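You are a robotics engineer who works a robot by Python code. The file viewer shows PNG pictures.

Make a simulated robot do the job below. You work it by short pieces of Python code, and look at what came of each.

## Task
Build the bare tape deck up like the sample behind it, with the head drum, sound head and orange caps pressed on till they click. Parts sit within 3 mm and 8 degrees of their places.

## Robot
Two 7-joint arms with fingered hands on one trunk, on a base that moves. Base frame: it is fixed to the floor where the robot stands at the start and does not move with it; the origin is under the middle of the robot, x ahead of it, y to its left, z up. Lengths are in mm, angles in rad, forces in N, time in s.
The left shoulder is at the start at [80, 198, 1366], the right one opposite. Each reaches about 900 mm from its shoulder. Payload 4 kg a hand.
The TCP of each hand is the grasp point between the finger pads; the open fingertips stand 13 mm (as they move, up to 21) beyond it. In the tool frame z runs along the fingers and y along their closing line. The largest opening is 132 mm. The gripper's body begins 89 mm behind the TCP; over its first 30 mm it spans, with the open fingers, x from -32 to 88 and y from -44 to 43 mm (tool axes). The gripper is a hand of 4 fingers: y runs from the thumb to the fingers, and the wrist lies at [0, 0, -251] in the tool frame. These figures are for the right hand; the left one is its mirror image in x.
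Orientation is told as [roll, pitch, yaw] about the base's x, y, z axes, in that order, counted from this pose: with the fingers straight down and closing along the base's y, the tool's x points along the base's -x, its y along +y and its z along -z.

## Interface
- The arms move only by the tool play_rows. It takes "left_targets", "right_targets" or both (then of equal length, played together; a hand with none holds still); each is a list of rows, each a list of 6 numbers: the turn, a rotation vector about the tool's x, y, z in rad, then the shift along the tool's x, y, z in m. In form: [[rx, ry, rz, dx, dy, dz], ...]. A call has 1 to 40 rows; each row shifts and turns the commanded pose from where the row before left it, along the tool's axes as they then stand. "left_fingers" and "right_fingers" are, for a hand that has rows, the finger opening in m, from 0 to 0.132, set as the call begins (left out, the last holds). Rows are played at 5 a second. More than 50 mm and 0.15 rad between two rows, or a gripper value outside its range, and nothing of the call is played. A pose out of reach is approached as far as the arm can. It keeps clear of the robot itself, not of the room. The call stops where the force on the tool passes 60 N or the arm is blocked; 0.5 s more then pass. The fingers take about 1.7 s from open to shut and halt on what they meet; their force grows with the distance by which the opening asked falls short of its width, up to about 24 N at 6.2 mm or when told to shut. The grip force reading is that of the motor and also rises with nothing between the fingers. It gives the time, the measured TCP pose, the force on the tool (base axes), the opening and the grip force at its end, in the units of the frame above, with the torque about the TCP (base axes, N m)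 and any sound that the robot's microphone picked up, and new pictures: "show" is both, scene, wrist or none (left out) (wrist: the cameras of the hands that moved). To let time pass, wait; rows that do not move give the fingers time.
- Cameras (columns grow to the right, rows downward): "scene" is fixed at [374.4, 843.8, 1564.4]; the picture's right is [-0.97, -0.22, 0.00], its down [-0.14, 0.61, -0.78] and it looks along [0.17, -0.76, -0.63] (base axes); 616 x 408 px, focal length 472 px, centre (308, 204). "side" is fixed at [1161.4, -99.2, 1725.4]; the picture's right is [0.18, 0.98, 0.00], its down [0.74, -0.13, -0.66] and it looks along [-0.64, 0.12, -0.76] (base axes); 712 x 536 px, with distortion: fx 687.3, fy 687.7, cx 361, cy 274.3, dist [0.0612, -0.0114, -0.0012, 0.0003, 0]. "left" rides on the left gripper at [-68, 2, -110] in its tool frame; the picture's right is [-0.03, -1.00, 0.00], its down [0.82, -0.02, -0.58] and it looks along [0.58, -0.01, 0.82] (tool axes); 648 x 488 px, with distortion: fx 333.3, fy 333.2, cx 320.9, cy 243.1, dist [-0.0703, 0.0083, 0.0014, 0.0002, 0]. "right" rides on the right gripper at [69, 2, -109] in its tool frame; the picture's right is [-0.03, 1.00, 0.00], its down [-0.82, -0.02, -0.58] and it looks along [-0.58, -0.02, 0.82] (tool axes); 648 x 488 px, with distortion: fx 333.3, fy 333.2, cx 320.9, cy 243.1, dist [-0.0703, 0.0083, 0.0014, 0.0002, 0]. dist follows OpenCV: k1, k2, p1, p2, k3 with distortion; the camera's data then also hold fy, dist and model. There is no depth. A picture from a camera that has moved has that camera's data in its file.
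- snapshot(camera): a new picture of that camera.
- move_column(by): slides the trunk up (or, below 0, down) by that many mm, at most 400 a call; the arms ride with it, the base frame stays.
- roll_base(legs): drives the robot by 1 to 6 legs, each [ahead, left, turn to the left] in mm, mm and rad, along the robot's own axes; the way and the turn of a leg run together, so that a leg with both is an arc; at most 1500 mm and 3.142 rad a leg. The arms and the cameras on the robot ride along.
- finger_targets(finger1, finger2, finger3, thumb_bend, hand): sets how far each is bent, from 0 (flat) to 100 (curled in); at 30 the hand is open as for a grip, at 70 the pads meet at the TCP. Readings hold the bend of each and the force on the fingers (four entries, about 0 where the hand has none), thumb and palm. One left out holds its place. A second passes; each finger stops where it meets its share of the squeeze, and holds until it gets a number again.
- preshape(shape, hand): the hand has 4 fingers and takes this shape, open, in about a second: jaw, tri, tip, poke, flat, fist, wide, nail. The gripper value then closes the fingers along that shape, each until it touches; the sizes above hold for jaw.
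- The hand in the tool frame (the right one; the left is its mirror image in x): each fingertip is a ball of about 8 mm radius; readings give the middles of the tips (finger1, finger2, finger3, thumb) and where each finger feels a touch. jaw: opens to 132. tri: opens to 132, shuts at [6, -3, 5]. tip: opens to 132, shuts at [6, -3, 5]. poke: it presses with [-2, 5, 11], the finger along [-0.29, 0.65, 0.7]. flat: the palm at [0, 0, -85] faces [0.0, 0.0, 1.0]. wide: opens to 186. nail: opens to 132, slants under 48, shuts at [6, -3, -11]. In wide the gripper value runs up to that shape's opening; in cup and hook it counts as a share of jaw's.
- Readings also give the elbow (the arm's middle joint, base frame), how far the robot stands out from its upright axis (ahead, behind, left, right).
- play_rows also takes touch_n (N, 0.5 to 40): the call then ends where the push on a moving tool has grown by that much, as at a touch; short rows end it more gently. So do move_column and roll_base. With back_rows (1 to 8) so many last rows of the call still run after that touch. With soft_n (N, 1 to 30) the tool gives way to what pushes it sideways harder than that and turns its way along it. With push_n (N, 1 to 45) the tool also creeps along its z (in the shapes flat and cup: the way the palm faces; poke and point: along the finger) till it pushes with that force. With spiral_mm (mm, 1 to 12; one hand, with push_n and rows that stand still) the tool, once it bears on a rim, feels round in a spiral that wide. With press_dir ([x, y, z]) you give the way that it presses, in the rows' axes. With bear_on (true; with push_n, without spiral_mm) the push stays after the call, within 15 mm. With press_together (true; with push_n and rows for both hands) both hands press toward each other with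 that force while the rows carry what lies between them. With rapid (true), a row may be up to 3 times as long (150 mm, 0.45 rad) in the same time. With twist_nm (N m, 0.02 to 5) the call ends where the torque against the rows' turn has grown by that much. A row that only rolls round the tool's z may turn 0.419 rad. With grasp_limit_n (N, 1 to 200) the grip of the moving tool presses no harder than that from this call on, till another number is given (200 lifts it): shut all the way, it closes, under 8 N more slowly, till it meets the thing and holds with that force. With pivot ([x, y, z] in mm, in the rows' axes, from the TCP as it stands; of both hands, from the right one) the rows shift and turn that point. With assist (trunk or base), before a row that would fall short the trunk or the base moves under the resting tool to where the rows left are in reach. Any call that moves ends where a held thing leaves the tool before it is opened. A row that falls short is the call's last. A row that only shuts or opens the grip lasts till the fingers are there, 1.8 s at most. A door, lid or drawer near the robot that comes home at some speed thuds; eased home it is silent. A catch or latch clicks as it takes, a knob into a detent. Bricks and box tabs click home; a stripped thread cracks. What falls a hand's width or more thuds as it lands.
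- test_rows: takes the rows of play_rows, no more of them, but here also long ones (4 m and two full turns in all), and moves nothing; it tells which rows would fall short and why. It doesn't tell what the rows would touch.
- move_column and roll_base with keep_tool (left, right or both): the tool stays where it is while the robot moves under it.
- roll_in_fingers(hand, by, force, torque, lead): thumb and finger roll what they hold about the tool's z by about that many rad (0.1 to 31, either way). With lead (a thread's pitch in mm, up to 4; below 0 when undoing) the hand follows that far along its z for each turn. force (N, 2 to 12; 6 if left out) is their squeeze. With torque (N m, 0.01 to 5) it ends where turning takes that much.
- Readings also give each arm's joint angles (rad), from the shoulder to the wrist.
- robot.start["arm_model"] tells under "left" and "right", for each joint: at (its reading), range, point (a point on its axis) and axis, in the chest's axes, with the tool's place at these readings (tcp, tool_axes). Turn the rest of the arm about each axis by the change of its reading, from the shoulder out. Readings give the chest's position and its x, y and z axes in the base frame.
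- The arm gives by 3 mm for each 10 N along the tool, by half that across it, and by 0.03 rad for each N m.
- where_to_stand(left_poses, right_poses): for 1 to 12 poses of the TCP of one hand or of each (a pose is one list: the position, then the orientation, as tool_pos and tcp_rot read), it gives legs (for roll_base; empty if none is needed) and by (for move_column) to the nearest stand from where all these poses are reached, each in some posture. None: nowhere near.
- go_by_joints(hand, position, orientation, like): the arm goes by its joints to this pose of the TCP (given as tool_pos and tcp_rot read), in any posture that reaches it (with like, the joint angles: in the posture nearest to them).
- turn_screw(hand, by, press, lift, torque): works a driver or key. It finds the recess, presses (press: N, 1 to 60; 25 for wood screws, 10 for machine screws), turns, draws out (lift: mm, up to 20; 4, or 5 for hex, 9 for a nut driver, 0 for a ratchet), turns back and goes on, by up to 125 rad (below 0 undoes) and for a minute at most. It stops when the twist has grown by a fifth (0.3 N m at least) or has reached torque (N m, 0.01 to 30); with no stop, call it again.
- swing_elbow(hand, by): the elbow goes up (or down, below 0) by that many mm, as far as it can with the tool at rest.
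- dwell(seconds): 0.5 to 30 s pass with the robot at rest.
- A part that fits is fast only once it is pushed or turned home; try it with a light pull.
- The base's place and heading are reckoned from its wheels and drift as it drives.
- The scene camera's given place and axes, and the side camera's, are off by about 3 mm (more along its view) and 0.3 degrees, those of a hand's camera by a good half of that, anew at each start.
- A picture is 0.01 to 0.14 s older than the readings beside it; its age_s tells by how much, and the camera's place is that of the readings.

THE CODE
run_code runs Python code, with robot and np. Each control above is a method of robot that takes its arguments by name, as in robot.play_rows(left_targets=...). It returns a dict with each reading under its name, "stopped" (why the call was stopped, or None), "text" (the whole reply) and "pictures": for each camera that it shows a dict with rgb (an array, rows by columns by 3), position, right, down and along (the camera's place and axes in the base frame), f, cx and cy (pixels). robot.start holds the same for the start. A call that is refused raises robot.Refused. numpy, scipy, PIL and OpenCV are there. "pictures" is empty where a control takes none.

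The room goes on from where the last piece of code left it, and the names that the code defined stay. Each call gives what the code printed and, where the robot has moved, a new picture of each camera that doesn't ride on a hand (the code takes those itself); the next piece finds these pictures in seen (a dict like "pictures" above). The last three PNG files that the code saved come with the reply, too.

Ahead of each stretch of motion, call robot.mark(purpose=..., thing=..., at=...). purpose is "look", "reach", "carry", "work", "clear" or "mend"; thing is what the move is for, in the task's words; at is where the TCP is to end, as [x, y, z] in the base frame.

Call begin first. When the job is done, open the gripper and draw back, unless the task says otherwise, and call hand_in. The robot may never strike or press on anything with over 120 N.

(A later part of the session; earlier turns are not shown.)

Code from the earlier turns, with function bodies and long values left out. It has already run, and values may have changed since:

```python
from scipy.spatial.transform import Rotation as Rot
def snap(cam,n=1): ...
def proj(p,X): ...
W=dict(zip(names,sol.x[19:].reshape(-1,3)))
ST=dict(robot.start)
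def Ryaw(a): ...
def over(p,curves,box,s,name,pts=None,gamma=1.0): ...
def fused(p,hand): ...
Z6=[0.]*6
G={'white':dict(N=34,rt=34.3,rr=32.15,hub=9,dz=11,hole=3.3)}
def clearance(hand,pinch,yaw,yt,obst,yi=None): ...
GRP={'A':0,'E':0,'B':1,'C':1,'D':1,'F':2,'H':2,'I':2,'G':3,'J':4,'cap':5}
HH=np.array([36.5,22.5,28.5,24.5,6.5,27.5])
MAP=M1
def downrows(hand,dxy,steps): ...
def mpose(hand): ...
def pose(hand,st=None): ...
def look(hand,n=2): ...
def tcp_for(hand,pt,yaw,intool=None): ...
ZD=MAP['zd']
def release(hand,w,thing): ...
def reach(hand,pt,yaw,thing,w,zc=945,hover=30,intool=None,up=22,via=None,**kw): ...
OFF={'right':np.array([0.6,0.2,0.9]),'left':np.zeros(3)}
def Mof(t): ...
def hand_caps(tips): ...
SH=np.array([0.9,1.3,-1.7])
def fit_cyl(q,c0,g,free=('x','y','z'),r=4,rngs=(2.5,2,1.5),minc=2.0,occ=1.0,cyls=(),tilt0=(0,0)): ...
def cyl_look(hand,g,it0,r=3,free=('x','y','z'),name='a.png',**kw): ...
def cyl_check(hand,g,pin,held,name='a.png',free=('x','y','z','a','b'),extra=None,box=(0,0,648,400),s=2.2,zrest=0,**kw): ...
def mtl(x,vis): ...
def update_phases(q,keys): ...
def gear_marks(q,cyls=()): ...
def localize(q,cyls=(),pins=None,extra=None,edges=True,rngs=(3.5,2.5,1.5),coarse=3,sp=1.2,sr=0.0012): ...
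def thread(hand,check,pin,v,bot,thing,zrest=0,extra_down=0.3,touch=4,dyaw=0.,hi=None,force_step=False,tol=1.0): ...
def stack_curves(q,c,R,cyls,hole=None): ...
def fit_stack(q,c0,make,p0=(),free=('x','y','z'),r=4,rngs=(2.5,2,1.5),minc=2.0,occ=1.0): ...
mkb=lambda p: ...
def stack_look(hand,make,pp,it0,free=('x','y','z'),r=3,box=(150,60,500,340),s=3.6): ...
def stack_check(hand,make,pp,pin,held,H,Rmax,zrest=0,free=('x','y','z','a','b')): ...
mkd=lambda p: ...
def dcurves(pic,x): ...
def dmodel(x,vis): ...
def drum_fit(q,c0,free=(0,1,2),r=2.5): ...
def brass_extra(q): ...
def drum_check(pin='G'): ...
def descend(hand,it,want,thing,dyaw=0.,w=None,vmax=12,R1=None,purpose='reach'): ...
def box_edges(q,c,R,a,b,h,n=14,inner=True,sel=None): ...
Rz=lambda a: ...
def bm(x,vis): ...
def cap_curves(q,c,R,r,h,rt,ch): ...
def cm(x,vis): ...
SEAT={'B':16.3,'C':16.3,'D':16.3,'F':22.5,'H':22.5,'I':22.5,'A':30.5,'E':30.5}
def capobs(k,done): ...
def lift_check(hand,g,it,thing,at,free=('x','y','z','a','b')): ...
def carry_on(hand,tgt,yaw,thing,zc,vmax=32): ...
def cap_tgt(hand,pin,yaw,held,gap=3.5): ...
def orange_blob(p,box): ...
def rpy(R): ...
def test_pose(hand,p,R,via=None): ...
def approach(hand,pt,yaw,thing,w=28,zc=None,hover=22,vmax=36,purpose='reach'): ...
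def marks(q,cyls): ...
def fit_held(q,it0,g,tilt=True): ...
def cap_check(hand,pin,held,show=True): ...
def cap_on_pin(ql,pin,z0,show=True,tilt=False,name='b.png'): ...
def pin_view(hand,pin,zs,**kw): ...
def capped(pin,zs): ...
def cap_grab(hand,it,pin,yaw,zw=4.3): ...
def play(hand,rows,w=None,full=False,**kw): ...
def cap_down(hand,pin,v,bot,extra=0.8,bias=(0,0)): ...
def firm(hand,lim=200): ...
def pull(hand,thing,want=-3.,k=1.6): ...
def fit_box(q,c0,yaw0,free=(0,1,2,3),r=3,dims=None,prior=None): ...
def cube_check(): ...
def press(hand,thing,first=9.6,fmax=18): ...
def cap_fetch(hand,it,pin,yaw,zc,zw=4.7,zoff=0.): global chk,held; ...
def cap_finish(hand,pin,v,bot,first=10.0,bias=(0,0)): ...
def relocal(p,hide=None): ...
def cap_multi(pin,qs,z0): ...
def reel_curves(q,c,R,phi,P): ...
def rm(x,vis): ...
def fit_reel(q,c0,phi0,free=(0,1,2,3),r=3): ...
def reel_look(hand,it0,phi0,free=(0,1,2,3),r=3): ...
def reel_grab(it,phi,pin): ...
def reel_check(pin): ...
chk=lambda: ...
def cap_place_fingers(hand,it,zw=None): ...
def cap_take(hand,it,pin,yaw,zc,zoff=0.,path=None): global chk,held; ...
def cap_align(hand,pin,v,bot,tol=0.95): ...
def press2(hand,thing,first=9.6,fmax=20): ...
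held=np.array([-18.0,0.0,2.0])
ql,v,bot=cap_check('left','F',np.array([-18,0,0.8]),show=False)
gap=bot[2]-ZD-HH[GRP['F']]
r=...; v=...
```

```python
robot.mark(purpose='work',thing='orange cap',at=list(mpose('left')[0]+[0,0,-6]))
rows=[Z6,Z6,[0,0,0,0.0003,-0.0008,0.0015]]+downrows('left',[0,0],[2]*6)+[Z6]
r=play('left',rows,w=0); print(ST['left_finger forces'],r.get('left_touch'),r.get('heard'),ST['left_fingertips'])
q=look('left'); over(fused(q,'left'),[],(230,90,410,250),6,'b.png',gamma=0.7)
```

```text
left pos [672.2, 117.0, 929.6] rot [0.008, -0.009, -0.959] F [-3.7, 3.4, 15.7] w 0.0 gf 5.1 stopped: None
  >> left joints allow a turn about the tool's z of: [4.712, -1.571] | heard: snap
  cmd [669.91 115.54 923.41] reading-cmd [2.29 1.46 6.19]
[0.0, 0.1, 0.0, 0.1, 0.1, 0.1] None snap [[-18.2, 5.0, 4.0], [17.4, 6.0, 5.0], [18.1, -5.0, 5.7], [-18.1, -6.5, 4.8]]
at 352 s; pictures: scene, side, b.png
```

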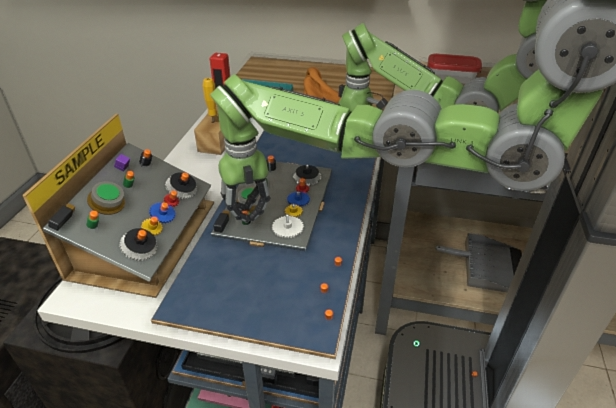

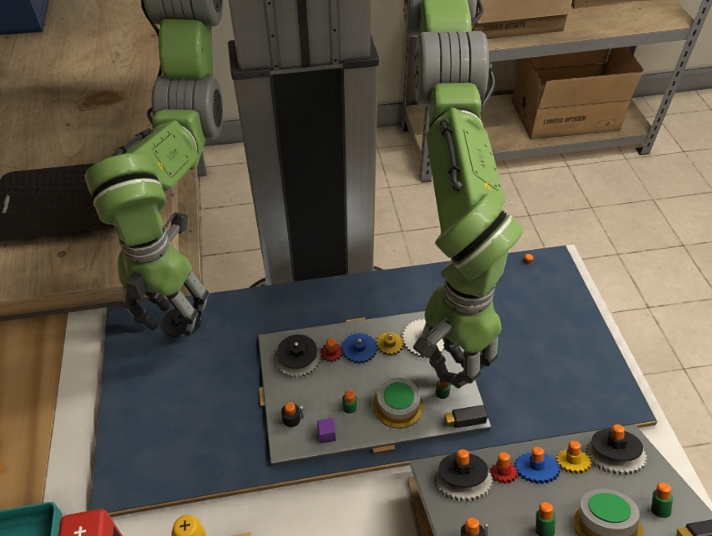

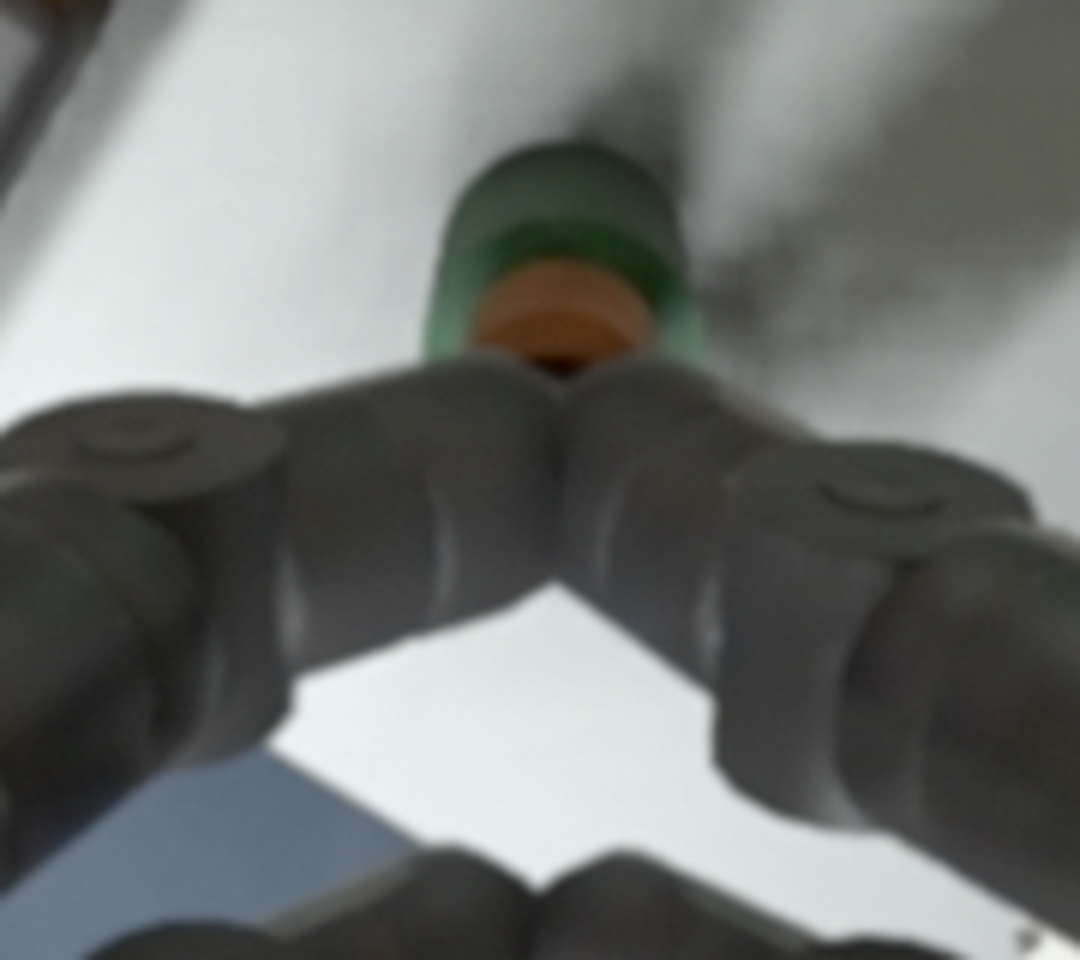

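```python
robot.mark(purpose='reach',thing='orange cap',at=[671,118,917])
play('left',downrows('left',[0.3,0.2],[-5,-5]))
r=play('left',[Z6]+downrows('left',[0.4,0.0],[3,5,4.5,2.5]),w=21); print(ST['left_finger forces'],r.get('left_touch'))
q,v,it=cyl_look('left',G['cap'],[-17.8,-0.1,5.0],r=3,name='b.png')
if abs(it[0]+17.7)<1.2 and abs(it[1])<1.2 and it[2]<6.2:
    robot.mark(purpose='work',thing='orange cap',at=list(mpose('left')[0]+[0,0,1]))
    r=play('left',[Z6]*6,w=0,grasp_limit_n=10); print(ST['left_finger forces'],r.get('left_touch'),r.get('left_mean force'),r.get('heard'))
    r=play('left',[[0,0,0,0,0,-0.0005]]*2+[Z6]*3); print(ST['left_finger forces'],r.get('left_mean force'),r.get('heard'))
```

```text
left pos [671.2, 117.4, 931.2] rot [0.003, -0.002, -0.961] F [1.0, -0.9, 0.3] w 0.0 gf 10.2 stopped: None
  >> left joints allow a turn about the tool's z of: [4.712, -1.571]
  cmd [670.21 115.74 933.41] reading-cmd [ 0.99  1.66 -2.21]
left pos [670.6, 117.1, 916.7] rot [0.0, 0.001, -0.96] F [0.2, -0.1, 0.4] w 21.3 gf 0.0 stopped: None
  >> left joints allow a turn about the tool's z of: [4.712, -1.571]
  cmd [670.61 115.74 918.41] reading-cmd [-0.01  1.36 -1.71]
[0.1, 0.1, 0.0, 0.1, 0.0, 0.0] None
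(103, 0.11991066097956381) in tool [-17.42  -0.17   4.85] tilt [0. 0.] r,h,hole [ 7.03 11.5   0.  ]
left pos [672.0, 119.2, 916.7] rot [0.0, 0.001, -0.96] F [0.7, 1.0, -0.4] w 6.3 gf 9.9 stopped: None
  >> left joints allow a turn about the tool's z of: [4.712, -1.571]
  cmd [670.61 115.74 918.41] reading-cmd [ 1.39  3.46 -1.71]
[8.9, 0.1, 0.0, 0.1, 8.0, 0.1] [[-19.5, 6.7, 4.4], None, None, [-20.0, -6.7, 4.4]] [0.13, 0.25, 0.04] None
left pos [672.1, 119.0, 917.0] rot [0.0, 0.001, -0.96] F [0.2, 1.4, -0.2] w 6.3 gf 9.7 stopped: None
  >> left joints allow a turn about the tool's z of: [4.712, -1.571]
  cmd [670.61 115.74 919.41] reading-cmd [ 1.49  3.26 -2.41]
[9.0, 0.1, 0.1, 0.0, 8.4, 0.1] [-0.09, 1.21, -0.15] None
at 359 s; pictures: scene, side, b.png
```

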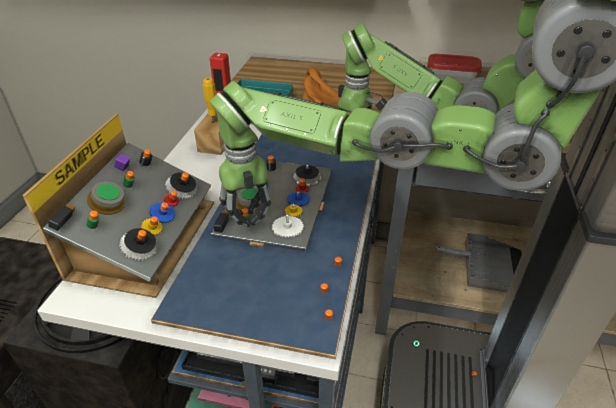

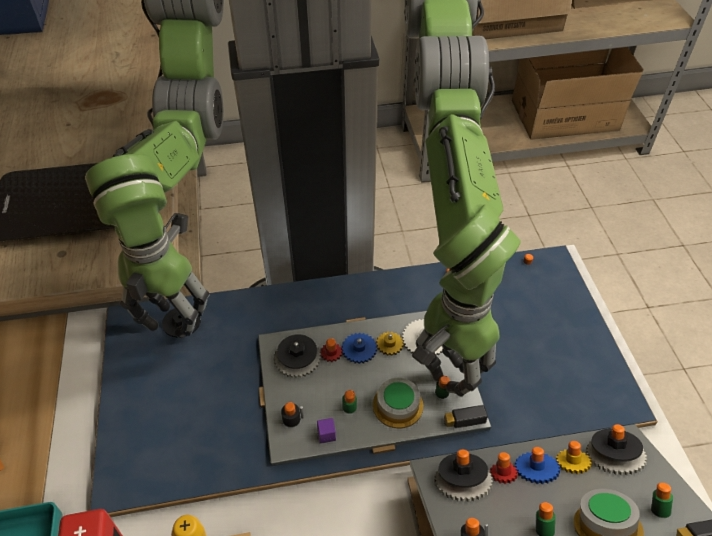

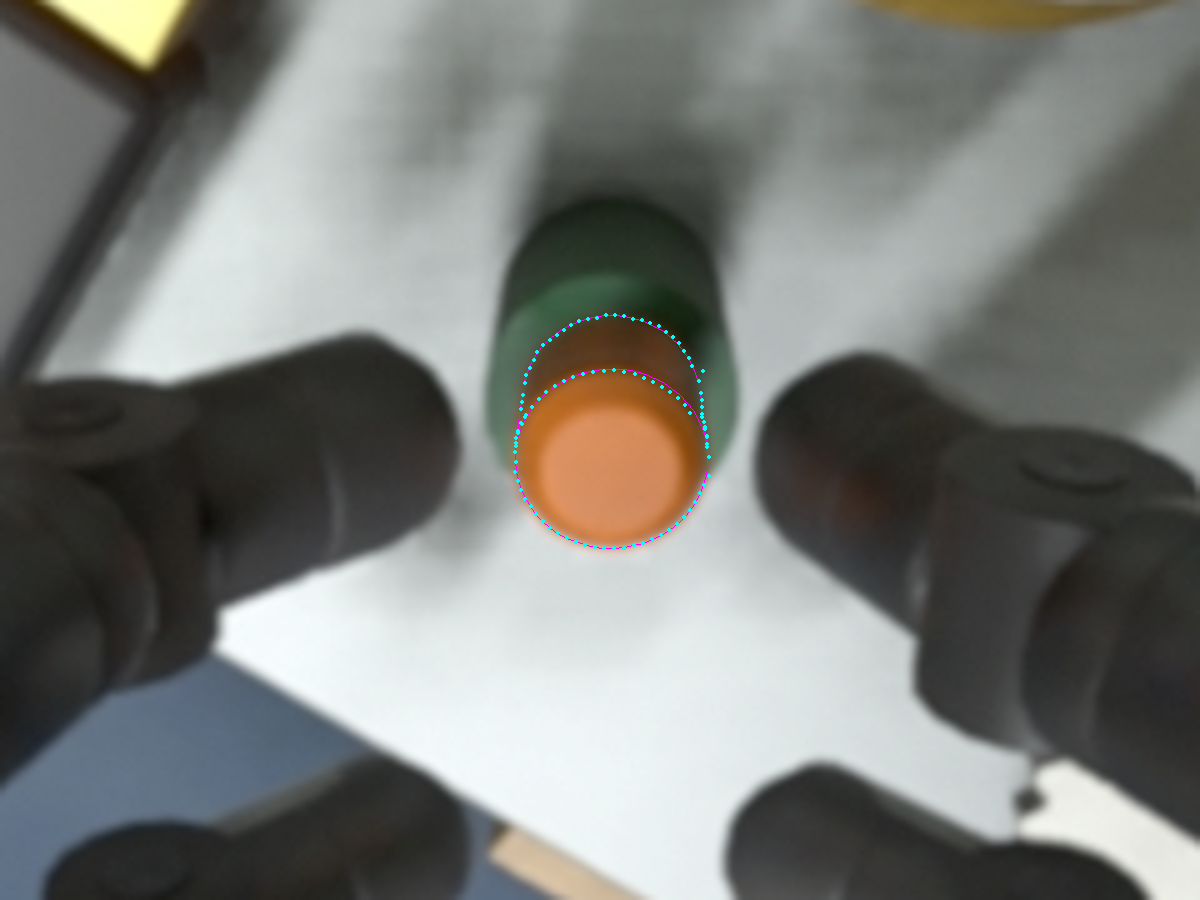

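```python
for i in range(3):
    r=play('left',[[0,0,0,0,0,-0.0004]]*2+[Z6]*2); mf=r.get('left_mean force'); print(ST['left_finger forces'],mf,r.get('heard'))
    if mf[2]<-1.5 or r.get('heard'): break
ql,x=pin_view('left','F',34.2)
```

```text
left pos [671.7, 117.7, 917.1] rot [-0.001, 0.003, -0.96] F [-0.1, 1.3, -3.2] w 6.1 gf 9.7 stopped: None
  >> left joints allow a turn about the tool's z of: [4.712, -1.571]
  cmd [670.61 115.74 920.21] reading-cmd [ 1.09  1.96 -3.11]
[8.4, 0.0, 0.0, 0.0, 7.9, 0.1] [-0.47, 1.58, -2.13] None
loc [1.21 0.91 0.59] [ 0.57 -1.64 -0.96] (292, 0.23946414372230534) {'C': [-0.02, 0.14, -0.03], 'D': [0.12, -0.07, -0.11], 'E': [-0.01, -0.03, 0.04], 'Fr': [-0.48, -0.12, 0.26], 'Gd': [0.26, 0.08, 0.37]}
tool [672.42 119.   917.27] tool-cmd [ 1.81  3.26 -2.93]
cap shoulder over deck 33.69 bottom 22.19 dxy [-0.23  0.03] tilt [-0.74  0.14] (58, 0.23632196433705926) in tool [-18.3   -0.21   2.99]
at 360 s; pictures: scene, side, b.png
```

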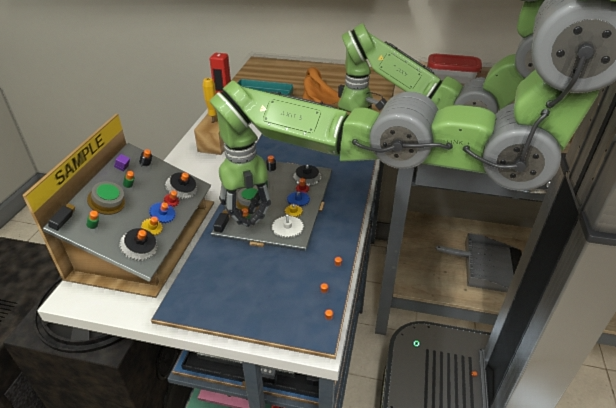

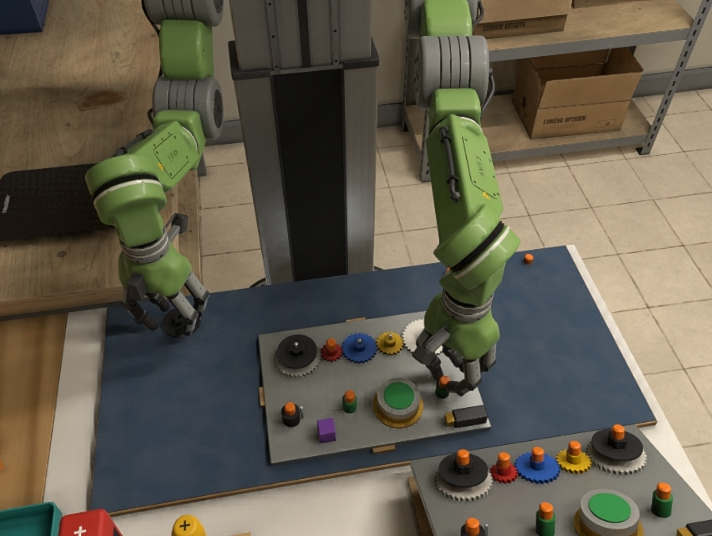

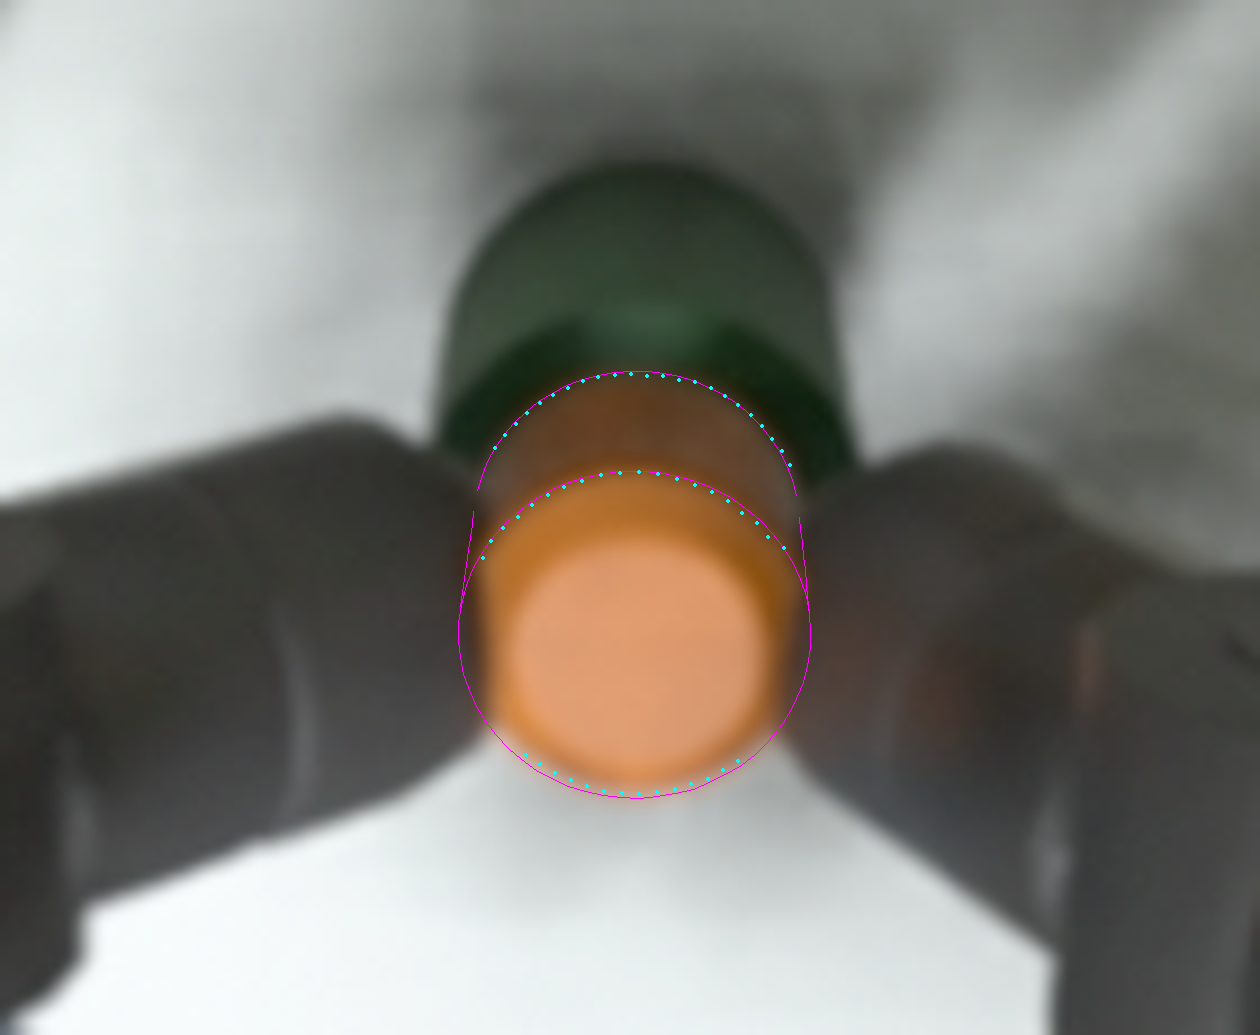

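```python
capped('F',34.0)
print({k:np.round(W[k]+SH,1) for k in W if k.startswith('cap') or k.startswith('reel')} if np.ndim(SH) else SH)
for pin,done in (('C',['B','H','I','F','J']),('D',['B','C','H','I','F','J'])):
    ob=capobs(pin,done)
    print(pin)
    for y in range(-100,31,10):
        print(y,clearance('left',np.r_[MAP['xy'][pin],ZD+SEAT[pin]+11.5],np.radians(y),11.5,ob,yi=5),clearance('left',np.r_[MAP['xy'][pin],ZD+SEAT[pin]+11.5],np.radians(y),18,ob))
```

```text
{'cap': array([686.2, -95.5, 907.5]), 'capb': array([686.5, -95.8, 881.2]), 'reel1': array([ 484.1, -258.3,  886.4]), 'reel2': array([ 485.7, -142.7,  886. ]), 'cap1': array([ 580.8, -263.3,  883. ]), 'cap2': array([ 705.1, -359.2,  882.4]), 'cap3': array([ 731. , -315.8,  882.5]), 'cap4': array([ 741.9, -196.4,  882.1]), 'cap5': array([463.8, 173.4, 882.5]), 'cap6': array([477.5, 248.5, 882.1]), 'cap8': array([738.1, 336. , 882.2]), 'cap7': array([457.5, 307.8, 882.1])}
C
-100 [(np.float64(0.4), 'D'), (np.float64(3.9), 'gD1')] [(np.float64(3.7), 'D'), (np.float64(4.8), 'gD1')]
-90 [(np.float64(1.5), 'D'), (np.float64(4.1), 'gD1')] [(np.float64(8.5), 'gD1'), (np.float64(10.0), 'D')]
-80 [(np.float64(0.4), 'D'), (np.float64(3.9), 'gD1')] [(np.float64(3.6), 'D'), (np.float64(4.8), 'gD1')]
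-70 [(np.float64(2.5), 'D'), (np.float64(4.6), 'gD1')] [(np.float64(-1.4), 'D'), (np.float64(3.9), 'gD1')]
-60 [(np.float64(5.5), 'D'), (np.float64(7.2), 'gD1')] [(np.float64(-2.1), 'D'), (np.float64(3.9), 'gD1')]
-50 [(np.float64(9.2), 'D'), (np.float64(11.0), 'gD1')] [(np.float64(1.6), 'D'), (np.float64(4.2), 'gD1')]
-40 [(np.float64(12.6), 'D'), (np.float64(15.1), 'cB')] [(np.float64(6.9), 'D'), (np.float64(7.2), 'gD1')]
-30 [(np.float64(11.5), 'cB'), (np.float64(11.9), 'ctB')] [(np.float64(9.8), 'cB'), (np.float64(10.6), 'cB0')]
-20 [(np.float64(8.7), 'ctB'), (np.float64(8.7), 'cB')] [(np.float64(6.5), 'cB'), (np.float64(7.0), 'ctB')]
-10 [(np.float64(6.7), 'ctB'), (np.float64(7.0), 'cB')] [(np.float64(4.2), 'cB'), (np.float64(4.5), 'ctB')]
0 [(np.float64(5.9), 'ctB'), (np.float64(6.4), 'cB')] [(np.float64(3.5), 'cB'), (np.float64(3.6), 'ctB')]
10 [(np.float64(6.7), 'ctB'), (np.float64(7.0), 'cB')] [(np.float64(4.3), 'cB'), (np.float64(4.6), 'ctB')]
20 [(np.float64(8.8), 'cB'), (np.float64(8.8), 'ctB')] [(np.float64(6.5), 'cB'), (np.float64(7.1), 'ctB')]
30 [(np.float64(8.6), 'cB'), (np.float64(8.6), 'ctB')] [(np.float64(4.9), 'cB'), (np.float64(5.7), 'ctB')]
D
-100 [(np.float64(5.8), 'E'), (np.float64(6.7), 'gE1')] [(np.float64(7.6), 'gE1'), (np.float64(7.9), 'E')]
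-90 [(np.float64(7.2), 'gE1'), (np.float64(7.3), 'E')] [(np.float64(12.1), 'gE1'), (np.float64(14.0), 'E')]
-80 [(np.float64(5.8), 'E'), (np.float64(6.7), 'gE1')] [(np.float64(7.5), 'gE1'), (np.float64(7.8), 'E')]
-70 [(np.float64(3.4), 'E'), (np.float64(8.1), 'gE1')] [(np.float64(3.3), 'E'), (np.float64(5.2), 'gE1')]
-60 [(np.float64(0.3), 'E'), (np.float64(11.1), 'gE1')] [(np.float64(-0.6), 'E'), (np.float64(4.9), 'gE1')]
-50 [(np.float64(1.0), 'E'), (np.float64(14.5), 'gE1')] [(np.float64(-2.6), 'E'), (np.float64(6.6), 'gE1')]
-40 [(np.float64(5.7), 'E'), (np.float64(15.0), 'gE0')] [(np.float64(-0.6), 'E'), (np.float64(10.6), 'gE1')]
-30 [(np.float64(12.0), 'E'), (np.float64(14.9), 'cC')] [(np.float64(5.6), 'E'), (np.float64(13.4), 'cC')]
-20 [(np.float64(12.1), 'cC'), (np.float64(12.3), 'ctC')] [(np.float64(10.0), 'ctC'), (np.float64(10.1), 'cC')]
-10 [(np.float64(10.2), 'ctC'), (np.float64(10.3), 'cC')] [(np.float64(7.4), 'ctC'), (np.float64(8.0), 'cC')]
0 [(np.float64(9.5), 'ctC'), (np.float64(9.7), 'cC')] [(np.float64(6.5), 'ctC'), (np.float64(7.2), 'cC')]
10 [(np.float64(10.3), 'ctC'), (np.float64(10.3), 'cC')] [(np.float64(7.4), 'ctC'), (np.float64(8.0), 'cC')]
20 [(np.float64(12.1), 'cC'), (np.float64(12.3), 'ctC')] [(np.float64(10.0), 'ctC'), (np.float64(10.2), 'cC')]
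30 [(np.float64(10.2), 'cC'), (np.float64(10.3), 'ctC')] [(np.float64(6.3), 'cC'), (np.float64(6.9), 'ctC')]
at 360 s; pictures: none, as the robot has not moved
```

```python
p0,R0=pose('left')
for nm in ('cap7','cap6','cap5'):
    c=W[nm]+SH
    for y in (-27,-45,-60,-75,-90):
        tp=tcp_for('left',c,np.radians(y),[-17.5,0,5])
        print(nm,y,test_pose('left',tp,Ryaw(np.radians(y)),via=[(p0+[0,0,40],R0),(tp+[0,0,60],Ryaw(np.radians(y)))])[:260])
```

```text
cap7 -27 every row is in reach
cap7 -45 every row is in reach
cap7 -60 every row is in reach
cap7 -75 every row is in reach
cap7 -90 every row is in reach
cap6 -27 every row is in reach
cap6 -45 every row is in reach
cap6 -60 every row is in reach
cap6 -75 every row is in reach
cap6 -90 every row is in reach
cap5 -27 every row is in reach
cap5 -45 every row is in reach
cap5 -60 every row is in reach
cap5 -75 every row is in reach
cap5 -90 every row is in reach
at 360 s; pictures: scene, side
```

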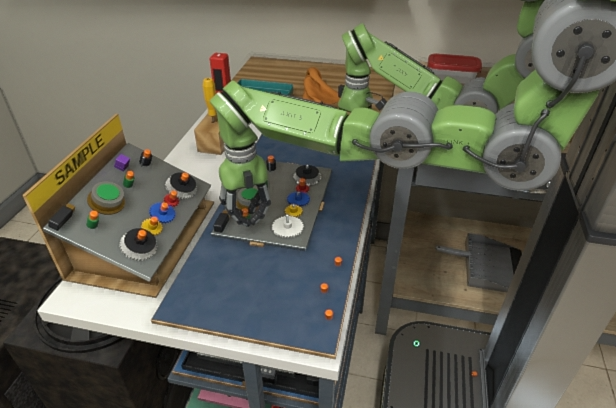

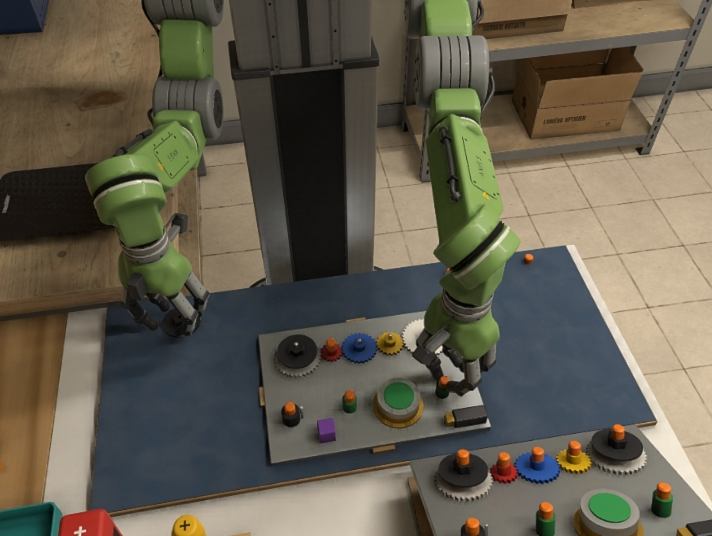

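```python
yC=np.radians(-27)
release('left',22,'orange cap')
r=reach('left',W['cap7']+SH-OFF['left'],yC,'orange cap',w=23,zc=950,hover=20,intool=[-17.5,-0.2,4.8],up=20); print(r.get('heard'))
q,v,it=cyl_look('left',G['cap'],[-17.5,-0.2,24.8],r=6)
print(OFF)
```

```text
left pos [671.7, 119.2, 919.0] rot [0.0, -0.001, -0.96] F [-0.2, -0.5, 0.4] w 20.7 gf 0.1 stopped: None
  >> left joints allow a turn about the tool's z of: [4.712, -1.571]
  cmd [670.61 115.74 920.21] reading-cmd [ 1.09  3.46 -1.21]
left pos [519.4, 248.6, 948.8] rot [0.002, -0.007, -0.653] F [0.2, 0.1, 0.1] w 21.9 gf 0.1 stopped: stopped in row 8 (right hand): the arm was blocked; the commanded pose is now the measured one
  >> left joints allow a turn about the tool's z of: [5.061, -1.396] | the left upper arm leant on something, up to 109 N | hardest press of base, trunk or arm so far: 103 N | stops so far: 1 | stopped in row 8 (right hand): the arm was blocked; the commanded pose is now the measured one
  (commanded pose reset to the reading)
  cmd [519.4 248.6 948.8] reading-cmd [0. 0. 0.]
None
(3, 1.259087366583018e-11) in tool [-15.14   8.56  31.73] tilt [0. 0.] r,h,hole [ 7.03 11.5   0.  ]
{'right': array([ 0.6, -0.3,  1.2]), 'left': array([ 1. , -0.3,  2. ])}
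at 364 s; hardest press of base, trunk or arm so far: 103 N; pictures: scene, side, a.png
```

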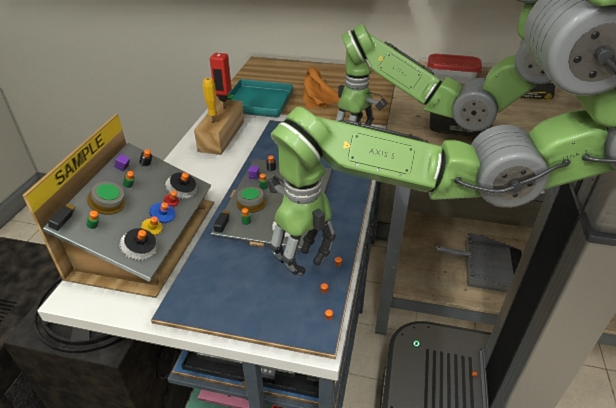

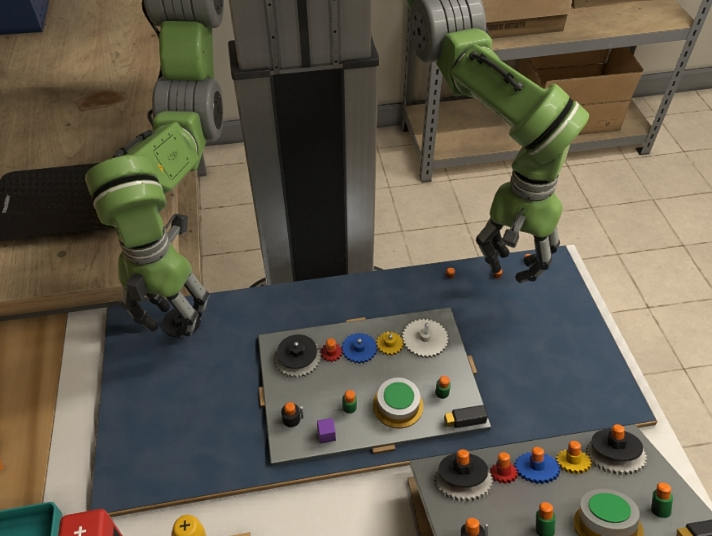

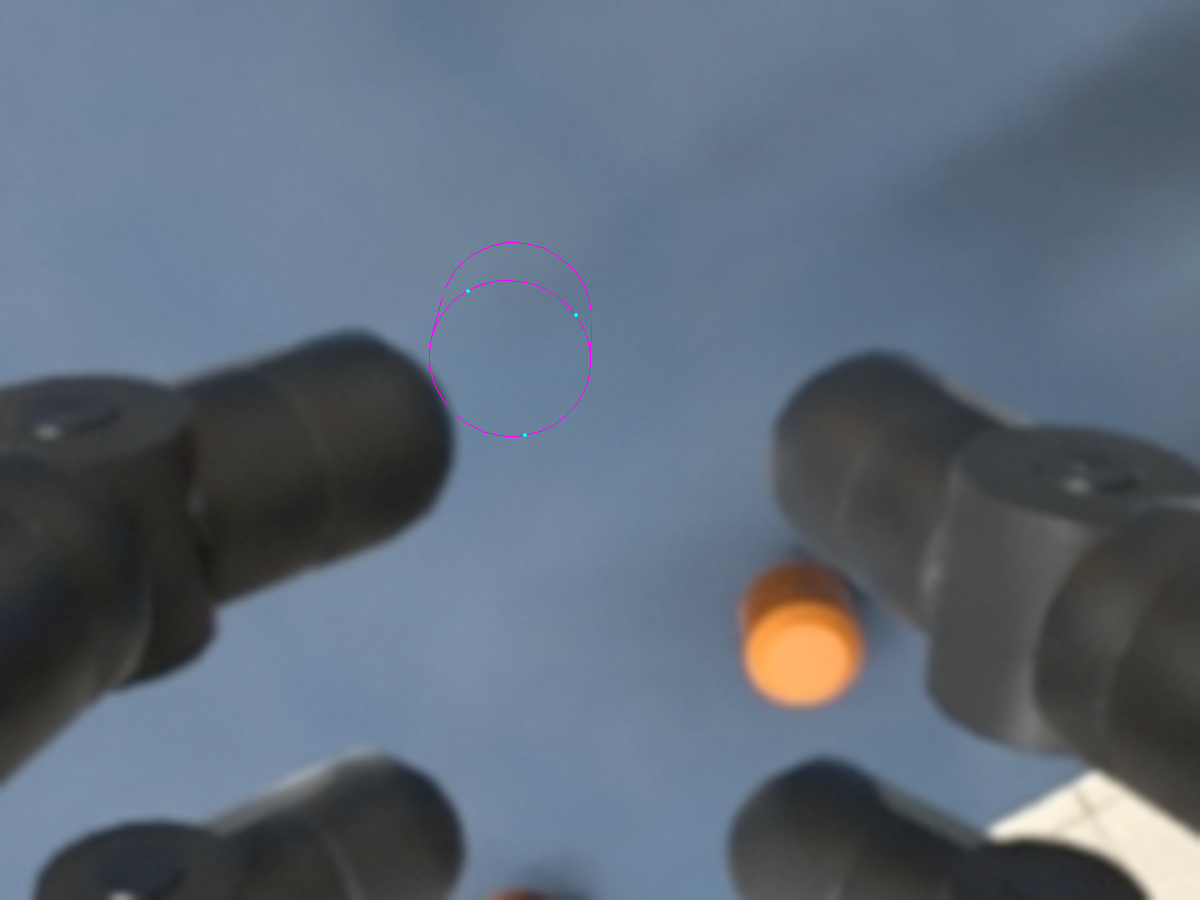

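```python
print(r['text'])
am=robot.start['arm_model']['left']
print(am)
```

```text
time_s: 363.8
left_tool_pos: [519.4, 248.6, 948.8]
left_tcp_rot: [0.002, -0.007, -0.653]
left_contact_force: [0.2, 0.1, 0.1]
left_ft_torque: [-0.02, -0.02, 0.0]
left_width: 21.9
left_grasp_force: 0.1
left_shape: tip
left_bend: [63.0, 63.0, 63.0, 63.0]
left_finger forces: [0.0, 0.0, 0.0, 0.0, 0.0, 0.1]
left_fingertips: [[-17.9, 19.5, 5.6], [17.7, 18.1, 4.9], [18.0, -18.5, 5.8], [-17.6, -20.2, 4.9]]
left_joint angles: [0.15, -0.744, 1.682, 0.859, 0.81, -2.241, 1.571]
left_elbow: [214.9, 204.1, 1167.9]
right_tool_pos: [500.9, -266.1, 907.6]
right_tcp_rot: [0.005, 0.005, -0.47]
right_contact_force: [1.2, -0.2, -1.2]
right_ft_torque: [-0.01, 0.04, 0.01]
right_width: 27.7
right_grasp_force: 0.1
right_shape: tip
right_bend: [61.0, 62.0, 62.0, 61.0]
right_finger forces: [0.0, 0.0, 0.0, 0.0, 0.1, 0.1]
right_fingertips: [[17.8, 22.1, 4.6], [-18.1, 22.1, 5.4], [-17.7, -21.9, 4.7], [19.3, -22.3, 5.5]]
right_joint angles: [0.213, -0.36, 0.787, 1.567, 2.042, 2.653, 0.721]
right_elbow: [211.8, -208.4, 1066.6]
left joints allow a turn about the tool's z of: [5.061, -1.396]
the left upper arm leant on something, up to 109 N
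trunk travel left (down, up): [-772.0, 68.0]
robot x, y, heading: [86.7, -0.1, -0.006]
stands out: [511.0, 275.0, 313.0, 334.0]
chest position: [91.4, 1.3, 1362.8]
chest axes: [[1.0, -0.0004, -0.0019], [0.0004, 1.0, 0.0002], [0.0019, -0.0002, 1.0]]
hardest press of base, trunk or arm so far: 103 N
stops so far: 1
stopped in row 8 (right hand): the arm was blocked; the commanded pose is now the measured one
{'at': [0.7765, -0.3927, 1.44845, 0.89413, 1.0191, -2.54434, 1.81322], 'range': [[-1.8675, 1.8675], [-1.15192, 2.16421], [-0.45379, 1.65806], [0.03491, 2.56563], [-2.86234, 2.86234], [-2.86234, 2.86234], [-3.00197, 3.00197]], 'point': [[78.4, 196.6, 100.4], [78.5, 196.6, 0.4], [32.8, 151.7, -154.9], [149.8, 266.6, -206.1], [224.0, 339.5, -203.3], [361.5, 474.5, -126.3], [361.5, 474.6, -196.3]], 'axis': [[-0.0011, -0.0007, 1.0], [0.7008, -0.7134, 0.0003], [0.7008, -0.7134, 0.0003], [0.7008, -0.7134, 0.0003], [-0.6623, -0.6508, -0.3711], [-0.2086, -0.841, 0.4993], [-0.0011, -0.0008, 1.0]], 'slides': [False, False, False, False, False, False, False], 'tcp': [361.7, 474.7, -377.6], 'tool_axes': [[-1.0, 0.0002, -0.0011], [0.0002, 1.0, 0.0008], [0.0011, 0.0008, -1.0]]}
at 364 s; hardest press of base, trunk or arm so far: 103 N; pictures: none, as the robot has not moved
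```

```python
def fk(hand,q):
    am=robot.start['arm_model'][hand]; P=np.array(am['point'],float); A=np.array(am['axis'],float); t=np.array(am['tcp'],float); Rt=np.array(am['tool_axes'],float).T
    for i in range(7):
        R=Rot.from_rotvec(A[i]/np.linalg.norm(A[i])*(q[i]-am['at'][i])).as_matrix(); c=P[i].copy()
        P[i+1:]=(P[i+1:]-c)@R.T+c; A[i+1:]=A[i+1:]@R.T; t=R@(t-c)+c; Rt=R@Rt
    return P,A,t,Rt
ch=np.array(ST['chest position']) if 'chest position' in ST else None
print([k for k in ST if k!='pictures'])
for h in ('left','right'):
    P,A,t,Rt=fk(h,ST[h+'_joint angles']); print(h,np.round(P,0).tolist(),t+ch)
sc=snap('scene',2); sd=snap('side',2)
from PIL import Image
im=Image.fromarray(np.clip(sc['rgb'],0,255).astype(np.uint8)).crop((416,0,616,250)).resize((1000,1250),Image.BICUBIC); im.save('a.png')
im=Image.fromarray(np.clip(sd['rgb'],0,255).astype(np.uint8)).crop((120,0,560,200)).resize((1320,600),Image.BICUBIC); im.save('b.png')
P,A,t,Rt=fk('left',ST['left_joint angles']); print(proj(sc,P+ch)); print(proj(sd,P+ch))
```

```text
['stopped', 'text', 'time_s', 'left_tool_pos', 'left_tcp_rot', 'left_contact_force', 'left_ft_torque', 'left_width', 'left_grasp_force', 'left_shape', 'left_bend', 'left_finger forces', 'left_fingertips', 'left_joint angles', 'left_elbow', 'right_tool_pos', 'right_tcp_rot', 'right_contact_force', 'right_ft_torque', 'right_width', 'right_grasp_force', 'right_shape', 'right_bend', 'right_finger forces', 'right_fingertips', 'right_joint angles', 'right_elbow', 'trunk travel left (down, up)', 'robot x, y, heading', 'stands out', 'chest position', 'chest axes', 'arm_model', "right joints allow a turn about the tool's z of", 'right_touch', 'left_mean force', 'right_mean force', 'stopped in row 17 (right hand)', "left joints allow a turn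 about the tool's z of", 'left_touch', 'heard', 'stopped in row 7 (left hand)', 'stopped in row 9 (left hand)', 'stopped in row 10 (right hand)', 'stopped in row 8 (right hand)', 'stopped in row 6 (left hand)', 'stopped in row 5 (left hand)', 'the left upper arm leant on something, up to 109 N', 'hardest press of base, trunk or arm so far', 'stops so far']
left [[78.0, 197.0, 100.0], [78.0, 197.0, 0.0], [-34.0, 180.0, -123.0], [121.0, 203.0, -193.0], [223.0, 219.0, -207.0], [423.0, 249.0, -160.0], [424.0, 248.0, -230.0]] [517.21 248.78 951.68]
right [[78.0, -198.0, 100.0], [79.0, -198.0, 0.0], [21.0, -186.0, -157.0], [121.0, -207.0, -295.0], [222.0, -229.0, -288.0], [407.0, -269.0, -202.0], [407.0, -269.0, -272.0]] [ 499.08 -265.79  909.27]
[[620.65 -56.96]
 [586.96  34.51]
 [638.76 126.71]
 [509.13 164.27]
 [437.55 168.6 ]
 [305.06 136.8 ]
 [304.84 175.17]]
[[ 456.68 -217.74]
 [ 448.32 -126.06]
 [ 412.15  -65.22]
 [ 446.73   25.71]
 [ 473.82   69.32]
 [ 547.87  123.41]
 [ 536.55  167.95]]
at 364 s; hardest press of base, trunk or arm so far: 103 N; pictures: a.png, b.png
```

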